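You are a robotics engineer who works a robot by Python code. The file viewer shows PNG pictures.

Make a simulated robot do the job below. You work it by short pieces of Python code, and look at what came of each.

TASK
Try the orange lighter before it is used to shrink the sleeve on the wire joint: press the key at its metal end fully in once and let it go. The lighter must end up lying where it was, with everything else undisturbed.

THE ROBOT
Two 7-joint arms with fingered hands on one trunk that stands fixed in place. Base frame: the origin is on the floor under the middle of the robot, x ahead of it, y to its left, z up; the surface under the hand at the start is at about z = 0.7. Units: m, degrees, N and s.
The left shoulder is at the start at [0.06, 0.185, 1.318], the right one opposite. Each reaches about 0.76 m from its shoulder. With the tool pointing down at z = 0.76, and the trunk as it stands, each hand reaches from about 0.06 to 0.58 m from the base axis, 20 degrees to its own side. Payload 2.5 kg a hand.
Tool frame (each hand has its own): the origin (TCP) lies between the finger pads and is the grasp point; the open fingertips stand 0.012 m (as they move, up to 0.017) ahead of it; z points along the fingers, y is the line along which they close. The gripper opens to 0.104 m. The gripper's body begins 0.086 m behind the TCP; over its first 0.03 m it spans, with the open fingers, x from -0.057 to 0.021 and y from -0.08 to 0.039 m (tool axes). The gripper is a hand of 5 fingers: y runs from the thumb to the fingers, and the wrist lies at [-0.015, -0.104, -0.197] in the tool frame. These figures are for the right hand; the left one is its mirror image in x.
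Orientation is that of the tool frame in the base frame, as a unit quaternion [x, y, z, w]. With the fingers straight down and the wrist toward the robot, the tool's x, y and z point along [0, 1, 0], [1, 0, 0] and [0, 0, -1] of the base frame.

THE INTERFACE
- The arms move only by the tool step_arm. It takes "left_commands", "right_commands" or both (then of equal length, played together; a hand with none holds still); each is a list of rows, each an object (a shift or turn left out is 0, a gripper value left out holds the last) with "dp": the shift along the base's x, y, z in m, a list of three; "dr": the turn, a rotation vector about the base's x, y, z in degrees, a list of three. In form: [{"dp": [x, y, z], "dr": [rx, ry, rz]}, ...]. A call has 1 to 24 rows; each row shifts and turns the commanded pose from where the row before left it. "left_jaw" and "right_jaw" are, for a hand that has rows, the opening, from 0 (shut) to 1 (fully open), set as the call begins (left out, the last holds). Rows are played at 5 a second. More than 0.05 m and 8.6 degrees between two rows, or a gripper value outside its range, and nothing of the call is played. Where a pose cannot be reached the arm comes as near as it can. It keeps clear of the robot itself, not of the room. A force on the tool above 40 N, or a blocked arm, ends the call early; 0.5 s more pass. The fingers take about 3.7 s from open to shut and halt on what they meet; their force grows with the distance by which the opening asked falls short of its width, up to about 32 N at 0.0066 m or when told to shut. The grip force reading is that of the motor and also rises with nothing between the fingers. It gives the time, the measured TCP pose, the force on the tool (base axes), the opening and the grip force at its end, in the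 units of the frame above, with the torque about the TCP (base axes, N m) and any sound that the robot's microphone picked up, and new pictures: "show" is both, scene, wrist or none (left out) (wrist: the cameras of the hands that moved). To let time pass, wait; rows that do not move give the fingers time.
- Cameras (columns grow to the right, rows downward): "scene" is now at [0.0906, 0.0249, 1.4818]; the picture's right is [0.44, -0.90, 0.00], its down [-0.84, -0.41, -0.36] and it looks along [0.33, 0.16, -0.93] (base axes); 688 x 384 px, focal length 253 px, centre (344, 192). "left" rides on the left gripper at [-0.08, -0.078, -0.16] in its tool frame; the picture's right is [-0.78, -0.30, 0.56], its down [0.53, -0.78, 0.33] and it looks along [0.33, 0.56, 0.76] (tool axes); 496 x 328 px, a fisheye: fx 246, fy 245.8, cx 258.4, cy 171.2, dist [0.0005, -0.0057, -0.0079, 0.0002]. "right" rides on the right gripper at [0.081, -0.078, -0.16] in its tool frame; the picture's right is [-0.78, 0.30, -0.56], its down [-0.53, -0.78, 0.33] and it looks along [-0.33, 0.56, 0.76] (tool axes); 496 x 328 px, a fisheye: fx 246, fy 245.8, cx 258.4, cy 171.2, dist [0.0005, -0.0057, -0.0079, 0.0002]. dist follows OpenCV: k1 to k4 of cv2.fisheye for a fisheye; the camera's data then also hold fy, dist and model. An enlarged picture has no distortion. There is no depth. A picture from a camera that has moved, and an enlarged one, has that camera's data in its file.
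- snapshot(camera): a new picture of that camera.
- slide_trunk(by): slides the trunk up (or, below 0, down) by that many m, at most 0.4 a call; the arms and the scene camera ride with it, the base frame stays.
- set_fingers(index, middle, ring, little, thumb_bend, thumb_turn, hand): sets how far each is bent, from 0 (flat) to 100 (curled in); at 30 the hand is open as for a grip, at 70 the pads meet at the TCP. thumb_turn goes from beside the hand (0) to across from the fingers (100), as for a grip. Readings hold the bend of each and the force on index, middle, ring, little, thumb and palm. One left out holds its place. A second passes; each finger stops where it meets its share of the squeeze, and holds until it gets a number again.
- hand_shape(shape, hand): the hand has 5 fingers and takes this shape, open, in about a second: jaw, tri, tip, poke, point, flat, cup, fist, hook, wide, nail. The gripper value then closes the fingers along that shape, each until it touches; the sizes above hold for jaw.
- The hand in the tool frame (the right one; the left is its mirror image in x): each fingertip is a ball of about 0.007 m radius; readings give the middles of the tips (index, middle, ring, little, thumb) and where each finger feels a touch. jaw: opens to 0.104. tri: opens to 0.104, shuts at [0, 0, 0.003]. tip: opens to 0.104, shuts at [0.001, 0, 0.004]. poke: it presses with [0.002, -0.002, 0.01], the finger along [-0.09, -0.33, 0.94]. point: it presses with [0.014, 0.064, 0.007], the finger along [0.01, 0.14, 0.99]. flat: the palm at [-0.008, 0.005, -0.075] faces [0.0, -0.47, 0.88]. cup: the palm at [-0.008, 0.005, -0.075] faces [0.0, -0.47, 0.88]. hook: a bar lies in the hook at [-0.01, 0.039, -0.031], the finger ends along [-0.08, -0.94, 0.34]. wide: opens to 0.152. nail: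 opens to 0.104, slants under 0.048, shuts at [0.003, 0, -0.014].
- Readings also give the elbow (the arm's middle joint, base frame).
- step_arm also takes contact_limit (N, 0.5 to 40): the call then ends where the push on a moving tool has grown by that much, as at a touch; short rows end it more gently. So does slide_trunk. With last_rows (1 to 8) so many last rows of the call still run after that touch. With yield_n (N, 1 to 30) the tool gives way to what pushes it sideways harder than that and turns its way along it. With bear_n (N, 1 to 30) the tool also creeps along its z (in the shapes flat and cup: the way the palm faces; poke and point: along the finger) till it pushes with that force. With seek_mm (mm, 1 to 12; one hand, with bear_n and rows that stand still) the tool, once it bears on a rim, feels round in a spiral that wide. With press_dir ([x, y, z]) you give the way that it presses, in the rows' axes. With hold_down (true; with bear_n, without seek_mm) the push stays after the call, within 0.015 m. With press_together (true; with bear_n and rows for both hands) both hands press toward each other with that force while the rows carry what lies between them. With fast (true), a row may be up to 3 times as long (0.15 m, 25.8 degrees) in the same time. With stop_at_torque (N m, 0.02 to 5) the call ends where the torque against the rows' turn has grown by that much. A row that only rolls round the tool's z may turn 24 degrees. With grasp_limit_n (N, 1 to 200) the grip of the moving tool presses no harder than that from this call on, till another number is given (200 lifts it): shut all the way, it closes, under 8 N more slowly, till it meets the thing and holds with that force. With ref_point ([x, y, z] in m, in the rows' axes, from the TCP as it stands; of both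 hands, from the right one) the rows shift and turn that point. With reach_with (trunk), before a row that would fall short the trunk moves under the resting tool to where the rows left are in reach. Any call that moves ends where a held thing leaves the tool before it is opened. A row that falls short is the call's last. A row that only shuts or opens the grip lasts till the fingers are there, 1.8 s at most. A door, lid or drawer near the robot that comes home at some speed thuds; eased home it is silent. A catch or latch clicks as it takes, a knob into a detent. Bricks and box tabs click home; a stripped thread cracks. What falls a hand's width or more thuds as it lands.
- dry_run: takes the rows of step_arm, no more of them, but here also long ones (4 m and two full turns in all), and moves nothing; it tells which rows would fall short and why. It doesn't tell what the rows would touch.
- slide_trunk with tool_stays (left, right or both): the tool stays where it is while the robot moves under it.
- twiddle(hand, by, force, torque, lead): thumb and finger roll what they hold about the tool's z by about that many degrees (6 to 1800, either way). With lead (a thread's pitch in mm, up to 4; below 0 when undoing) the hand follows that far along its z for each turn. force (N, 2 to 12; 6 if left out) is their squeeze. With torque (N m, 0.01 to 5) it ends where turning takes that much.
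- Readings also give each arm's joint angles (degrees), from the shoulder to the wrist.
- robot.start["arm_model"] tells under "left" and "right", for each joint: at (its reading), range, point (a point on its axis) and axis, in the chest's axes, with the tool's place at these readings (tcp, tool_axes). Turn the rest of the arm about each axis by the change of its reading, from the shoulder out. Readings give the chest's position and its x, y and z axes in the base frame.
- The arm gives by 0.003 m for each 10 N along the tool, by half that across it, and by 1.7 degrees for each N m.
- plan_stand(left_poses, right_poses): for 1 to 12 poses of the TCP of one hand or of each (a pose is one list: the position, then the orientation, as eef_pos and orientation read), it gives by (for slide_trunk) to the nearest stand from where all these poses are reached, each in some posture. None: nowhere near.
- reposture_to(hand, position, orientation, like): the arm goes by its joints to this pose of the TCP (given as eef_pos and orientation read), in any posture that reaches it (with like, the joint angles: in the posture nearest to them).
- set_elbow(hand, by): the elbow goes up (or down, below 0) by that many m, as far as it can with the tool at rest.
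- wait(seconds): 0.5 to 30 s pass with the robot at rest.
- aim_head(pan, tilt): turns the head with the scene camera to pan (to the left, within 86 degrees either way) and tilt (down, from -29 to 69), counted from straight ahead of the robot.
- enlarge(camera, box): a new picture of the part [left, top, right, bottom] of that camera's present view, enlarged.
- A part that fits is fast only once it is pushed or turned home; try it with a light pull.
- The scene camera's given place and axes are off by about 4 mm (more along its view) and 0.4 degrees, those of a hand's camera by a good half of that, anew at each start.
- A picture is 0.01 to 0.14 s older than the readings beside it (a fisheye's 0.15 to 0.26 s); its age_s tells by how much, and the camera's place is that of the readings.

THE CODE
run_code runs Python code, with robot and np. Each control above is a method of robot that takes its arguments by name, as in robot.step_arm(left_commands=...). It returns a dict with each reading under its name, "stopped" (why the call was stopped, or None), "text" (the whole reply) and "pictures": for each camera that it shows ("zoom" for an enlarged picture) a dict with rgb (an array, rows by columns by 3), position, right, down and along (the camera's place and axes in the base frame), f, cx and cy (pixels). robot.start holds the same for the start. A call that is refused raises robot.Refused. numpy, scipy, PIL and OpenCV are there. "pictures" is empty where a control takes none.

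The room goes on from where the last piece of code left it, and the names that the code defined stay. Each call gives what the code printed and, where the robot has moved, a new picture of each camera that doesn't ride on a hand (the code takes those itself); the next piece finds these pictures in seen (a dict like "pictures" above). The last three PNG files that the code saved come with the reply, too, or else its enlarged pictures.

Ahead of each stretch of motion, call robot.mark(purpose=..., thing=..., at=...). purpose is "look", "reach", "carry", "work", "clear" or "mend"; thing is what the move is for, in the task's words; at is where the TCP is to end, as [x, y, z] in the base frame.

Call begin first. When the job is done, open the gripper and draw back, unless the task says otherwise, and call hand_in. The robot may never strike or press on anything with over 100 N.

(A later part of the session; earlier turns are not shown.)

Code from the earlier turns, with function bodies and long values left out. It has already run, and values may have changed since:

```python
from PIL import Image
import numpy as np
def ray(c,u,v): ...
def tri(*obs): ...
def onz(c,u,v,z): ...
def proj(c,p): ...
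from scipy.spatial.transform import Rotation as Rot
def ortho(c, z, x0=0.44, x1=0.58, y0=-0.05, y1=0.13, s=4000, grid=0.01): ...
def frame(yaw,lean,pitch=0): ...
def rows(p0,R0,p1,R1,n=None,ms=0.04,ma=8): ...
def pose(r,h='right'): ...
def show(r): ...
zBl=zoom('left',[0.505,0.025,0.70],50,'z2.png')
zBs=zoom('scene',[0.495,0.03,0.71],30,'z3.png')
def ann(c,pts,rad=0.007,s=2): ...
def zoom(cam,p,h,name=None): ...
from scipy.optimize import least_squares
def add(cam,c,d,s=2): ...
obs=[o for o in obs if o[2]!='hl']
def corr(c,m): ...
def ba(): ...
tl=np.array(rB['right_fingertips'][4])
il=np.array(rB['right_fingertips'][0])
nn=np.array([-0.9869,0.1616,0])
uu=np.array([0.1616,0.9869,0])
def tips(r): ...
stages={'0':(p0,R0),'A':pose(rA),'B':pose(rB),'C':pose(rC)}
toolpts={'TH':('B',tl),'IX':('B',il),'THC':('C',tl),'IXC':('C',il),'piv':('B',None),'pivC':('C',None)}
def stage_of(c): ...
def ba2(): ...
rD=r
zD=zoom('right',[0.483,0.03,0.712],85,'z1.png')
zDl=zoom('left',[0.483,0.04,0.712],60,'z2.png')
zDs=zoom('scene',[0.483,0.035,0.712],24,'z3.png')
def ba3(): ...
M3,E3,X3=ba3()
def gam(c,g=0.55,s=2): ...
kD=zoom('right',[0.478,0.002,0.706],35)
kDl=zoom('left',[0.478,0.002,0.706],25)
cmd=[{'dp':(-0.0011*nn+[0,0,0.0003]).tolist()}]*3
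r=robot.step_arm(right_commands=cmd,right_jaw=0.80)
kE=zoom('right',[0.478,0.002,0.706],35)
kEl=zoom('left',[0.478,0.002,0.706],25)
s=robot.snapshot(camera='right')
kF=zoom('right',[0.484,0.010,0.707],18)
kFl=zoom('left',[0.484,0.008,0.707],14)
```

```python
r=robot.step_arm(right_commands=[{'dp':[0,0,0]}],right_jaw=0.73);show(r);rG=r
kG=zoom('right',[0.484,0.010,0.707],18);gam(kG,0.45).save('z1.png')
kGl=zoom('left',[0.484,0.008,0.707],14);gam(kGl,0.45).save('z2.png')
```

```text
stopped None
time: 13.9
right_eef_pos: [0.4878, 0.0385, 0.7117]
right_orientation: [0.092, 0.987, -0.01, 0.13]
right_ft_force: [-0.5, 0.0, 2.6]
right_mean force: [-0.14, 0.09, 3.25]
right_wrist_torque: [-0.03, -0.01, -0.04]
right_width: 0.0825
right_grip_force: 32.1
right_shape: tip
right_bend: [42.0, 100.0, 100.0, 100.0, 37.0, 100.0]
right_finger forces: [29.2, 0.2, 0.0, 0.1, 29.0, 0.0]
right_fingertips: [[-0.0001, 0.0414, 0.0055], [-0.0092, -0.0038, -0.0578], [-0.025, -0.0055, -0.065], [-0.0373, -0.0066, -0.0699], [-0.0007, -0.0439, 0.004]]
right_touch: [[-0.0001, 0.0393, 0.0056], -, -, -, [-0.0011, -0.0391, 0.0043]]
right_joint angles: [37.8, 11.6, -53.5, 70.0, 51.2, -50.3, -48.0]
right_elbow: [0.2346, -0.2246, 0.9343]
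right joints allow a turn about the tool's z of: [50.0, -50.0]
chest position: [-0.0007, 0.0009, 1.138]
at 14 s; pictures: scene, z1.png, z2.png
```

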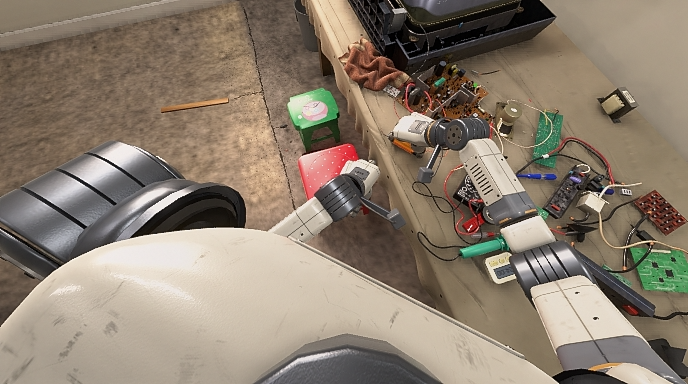

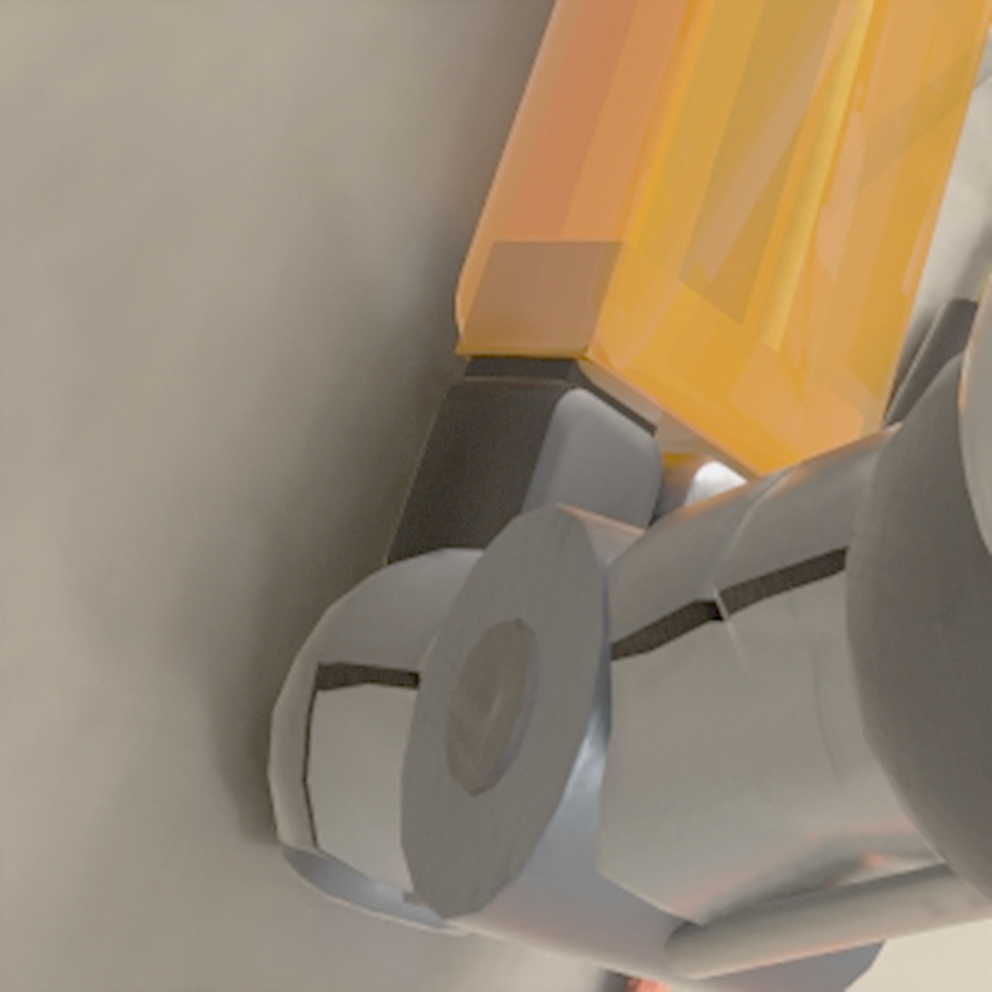

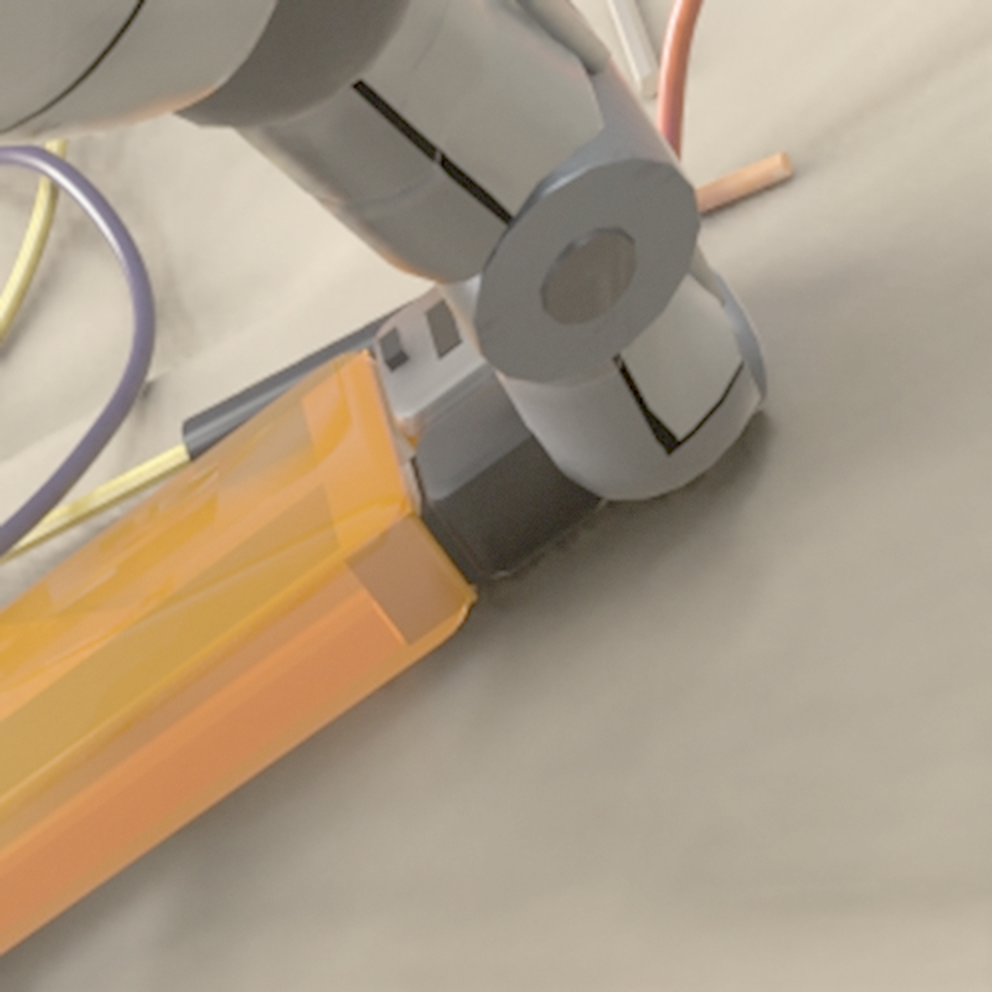

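```python
robot.mark(purpose='clear',thing='orange lighter',at=[0.455,0.0,0.83])
r=robot.step_arm(right_commands=[{'dp':[0,0,0]}],right_jaw=0.94);show(r);rH=r;print(tips(r))
zH=zoom('right',[0.483,0.03,0.712],85,'z1.png')
zHl=zoom('left',[0.483,0.04,0.712],60,'z2.png')
```

```text
stopped None
time: 15.6
right_eef_pos: [0.4886, 0.0386, 0.7099]
right_orientation: [0.09, 0.987, -0.009, 0.131]
right_ft_force: [-0.3, -1.1, -0.1]
right_mean force: [0.09, -0.16, 1.17]
right_wrist_torque: [0.02, -0.02, -0.01]
right_width: 0.095
right_grip_force: 0.0
right_shape: tip
right_bend: [33.0, 93.0, 95.0, 96.0, 31.0, 97.0]
right_finger forces: [0.0, 0.1, 0.0, 0.0, 0.3, 0.0]
right_fingertips: [[-0.0001, 0.0547, 0.0032], [-0.009, -0.0038, -0.0469], [-0.0252, -0.007, -0.0548], [-0.0362, -0.0076, -0.062], [-0.0005, -0.0573, 0.0019]]
right_joint angles: [37.7, 11.6, -53.5, 69.6, 51.6, -49.8, -48.7]
right_elbow: [0.2306, -0.2226, 0.9318]
right joints allow a turn about the tool's z of: [50.0, -50.0]
chest position: [-0.0003, 0.001, 1.1379]
(array([ 0.47924314, -0.01792829,  0.70786242]), array([0.49936947, 0.09225465, 0.70715462]))
at 16 s; pictures: scene, z1.png, z2.png
```

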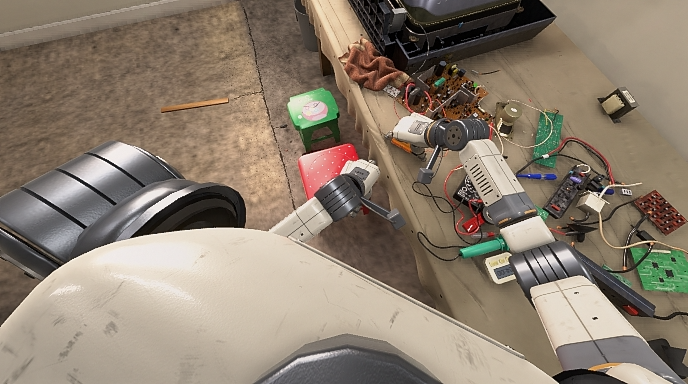

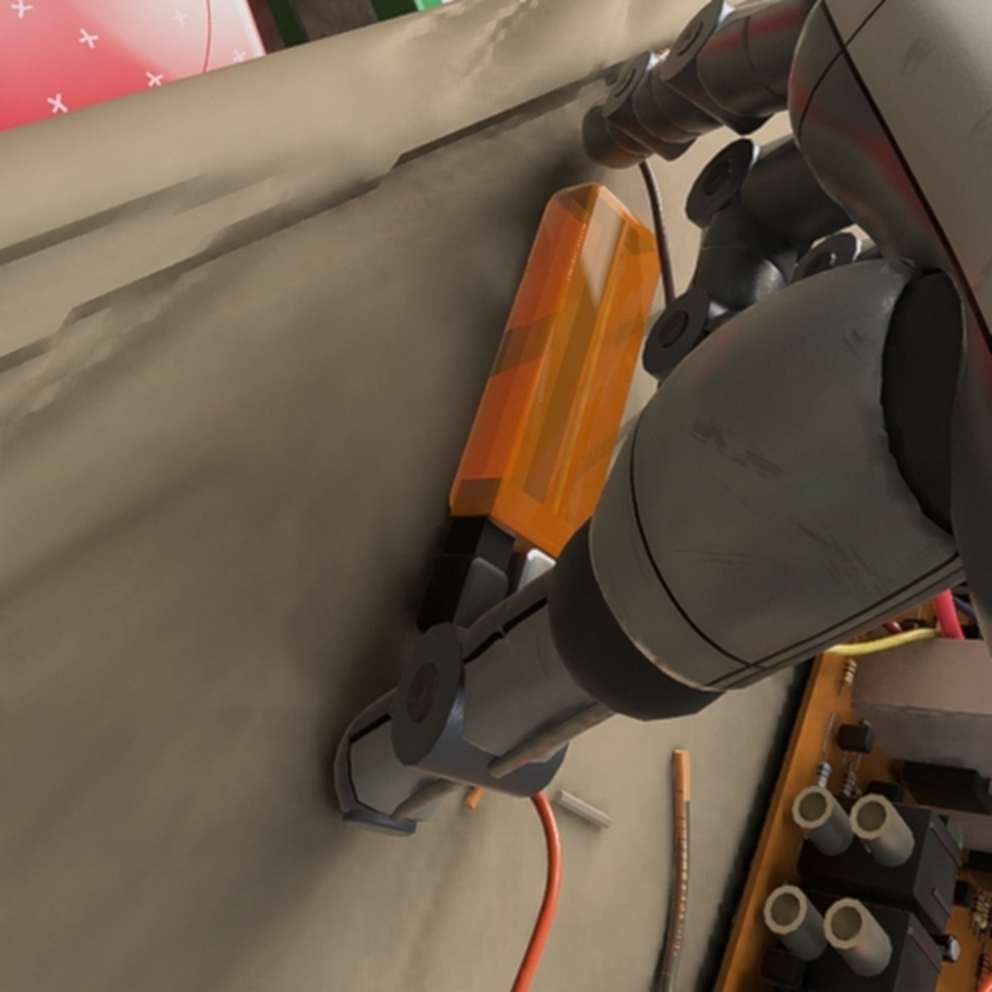

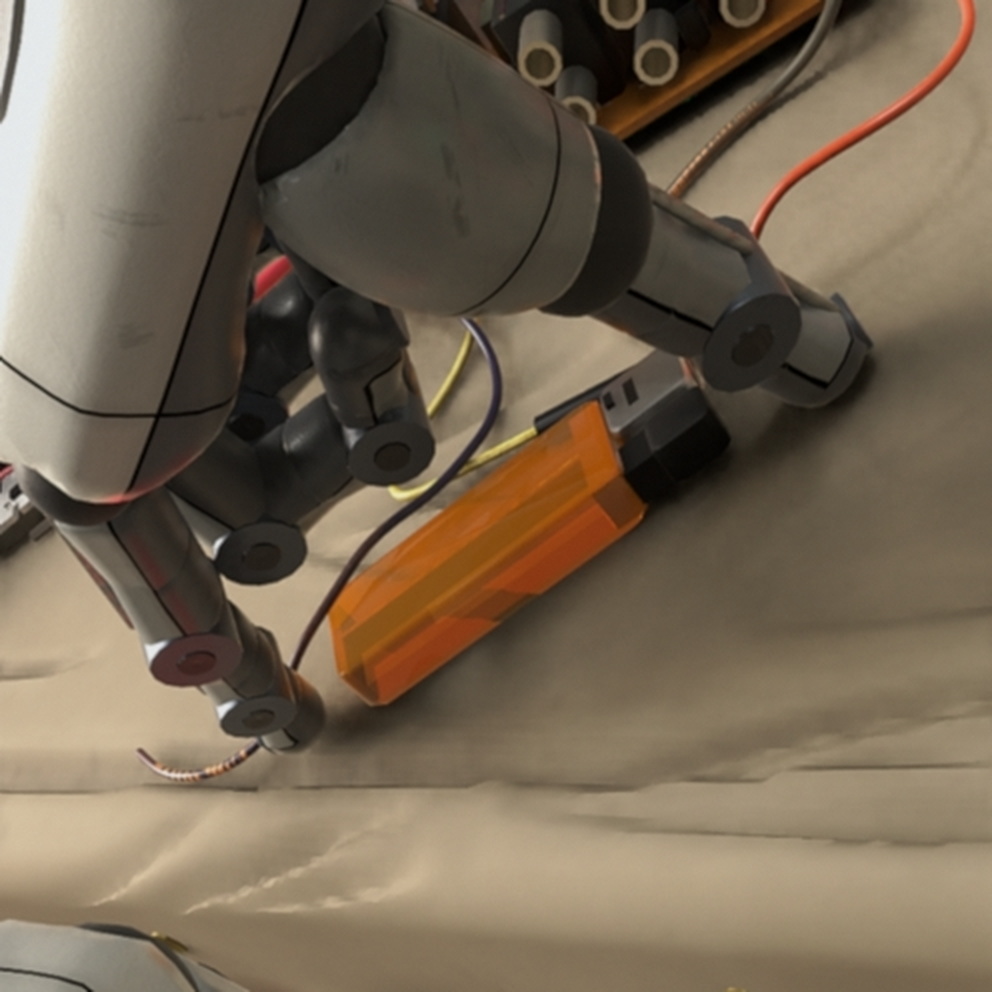

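```python
cmd=[{'dp':(0.005*nn+[0,0,0.004]).tolist()},{'dp':(0.006*nn+[0,0,0.006]).tolist()},{'dp':(0.005*nn+[0,0,0.012]).tolist()},{'dp':[-0.004,-0.003,0.022]},{'dp':[-0.005,-0.012,0.03]},{'dp':[-0.005,-0.015,0.03]},{'dp':[-0.004,-0.011,0.016]}]
d=robot.dry_run(right_commands=cmd);print(d['text'])
if 'every row' in d['text']:
    r=robot.step_arm(right_commands=cmd,right_jaw=1.0);show(r)
    zI=zoom('left',[0.505,0.025,0.70],50)
    Image.fromarray(np.hstack([zBl['rgb'],zI['rgb']])).save('z1.png')
    zIs=zoom('scene',[0.495,0.03,0.71],30,'z2.png')
    kw=dict(x0=0.46,x1=0.56,y0=-0.04,y1=0.15,s=4500)
    Image.fromarray(np.vstack([ortho(corr(zBs,M3['S']),0.711,**kw),ortho(corr(zIs,M3['S']),0.711,**kw)])).save('o.png')
```

```text
every row is in reach
right fingertips at the last pose, as now bent (base frame): [[0.465, 0.054, 0.828], [0.45, -0.004, 0.878], [0.463, -0.009, 0.89], [0.471, -0.012, 0.9], [0.445, -0.056, 0.828]]
stopped None
time: 17.5
right_eef_pos: [0.4533, -0.0003, 0.83]
right_orientation: [0.09, 0.987, -0.008, 0.131]
right_ft_force: [0.8, -0.1, 0.2]
right_wrist_torque: [0.03, 0.01, -0.01]
right_width: 0.0901
right_grip_force: 0.0
right_shape: tip
right_bend: [32.0, 93.0, 95.0, 96.0, 35.0, 97.0]
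right_finger forces: [0.0, 0.0, 0.0, 0.1, 0.1, 0.1]
right_fingertips: [[0.0005, 0.0579, 0.0019], [-0.009, -0.0038, -0.0469], [-0.0252, -0.007, -0.0548], [-0.0362, -0.0076, -0.062], [-0.0007, -0.0588, 0.0015]]
right_joint angles: [39.8, 24.8, -47.9, 101.1, 53.1, -69.2, -33.3]
right_elbow: [0.2293, -0.2834, 0.9525]
right joints allow a turn about the tool's z of: [90.0, -160.0]
chest position: [-0.0003, 0.001, 1.1379]
at 18 s; pictures: scene, z1.png, z2.png, o.png
```

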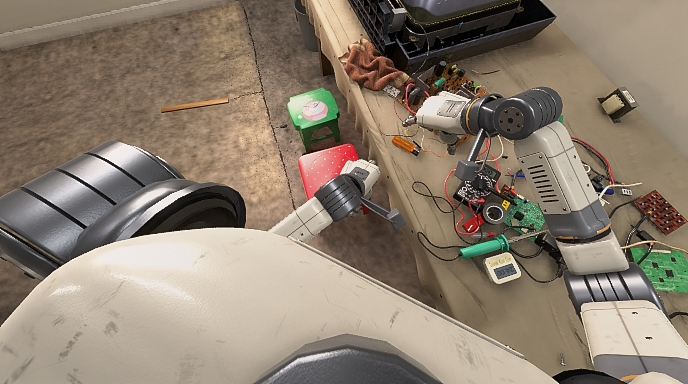

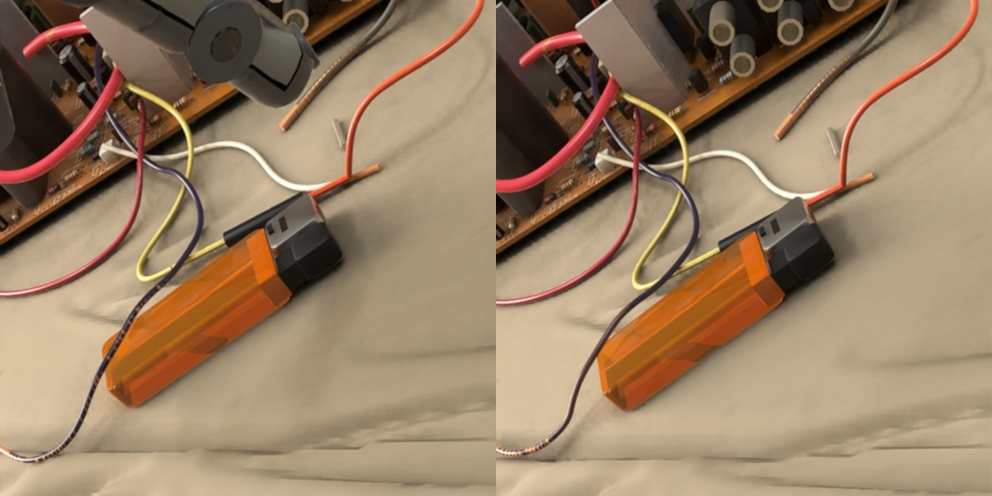

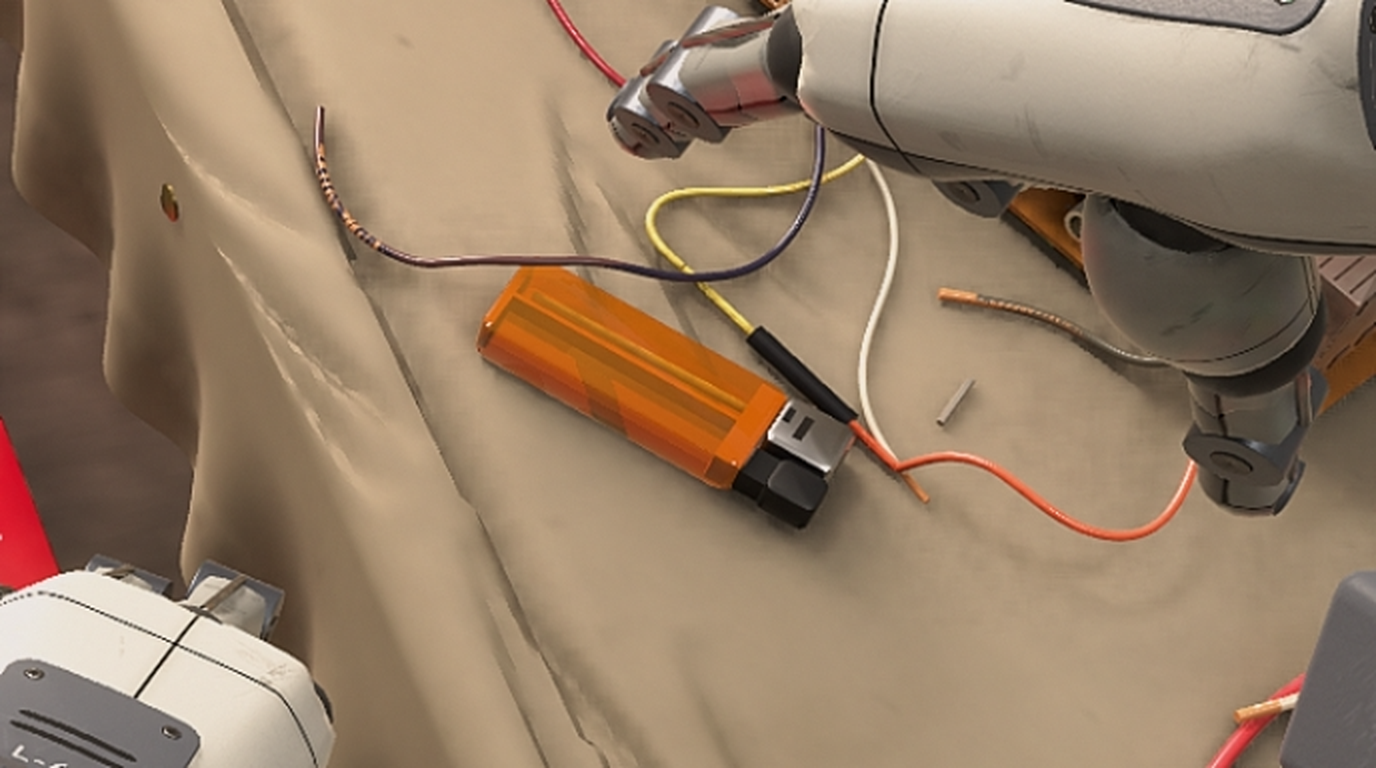

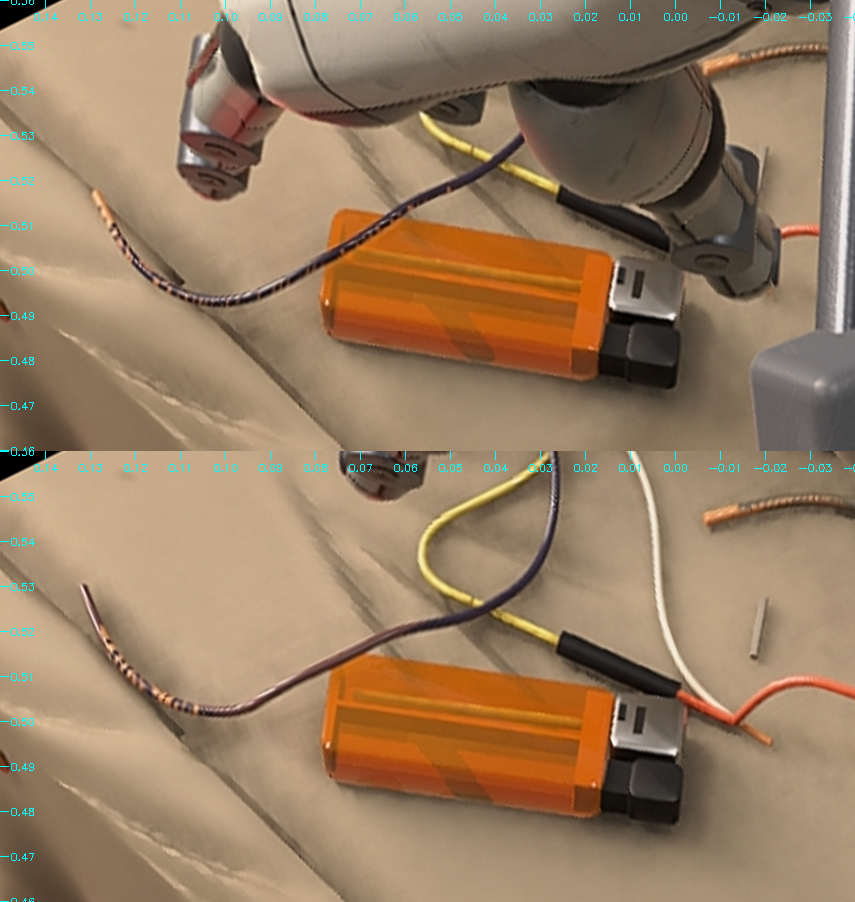

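Request:
hand_in()

```text
Handed in.
```

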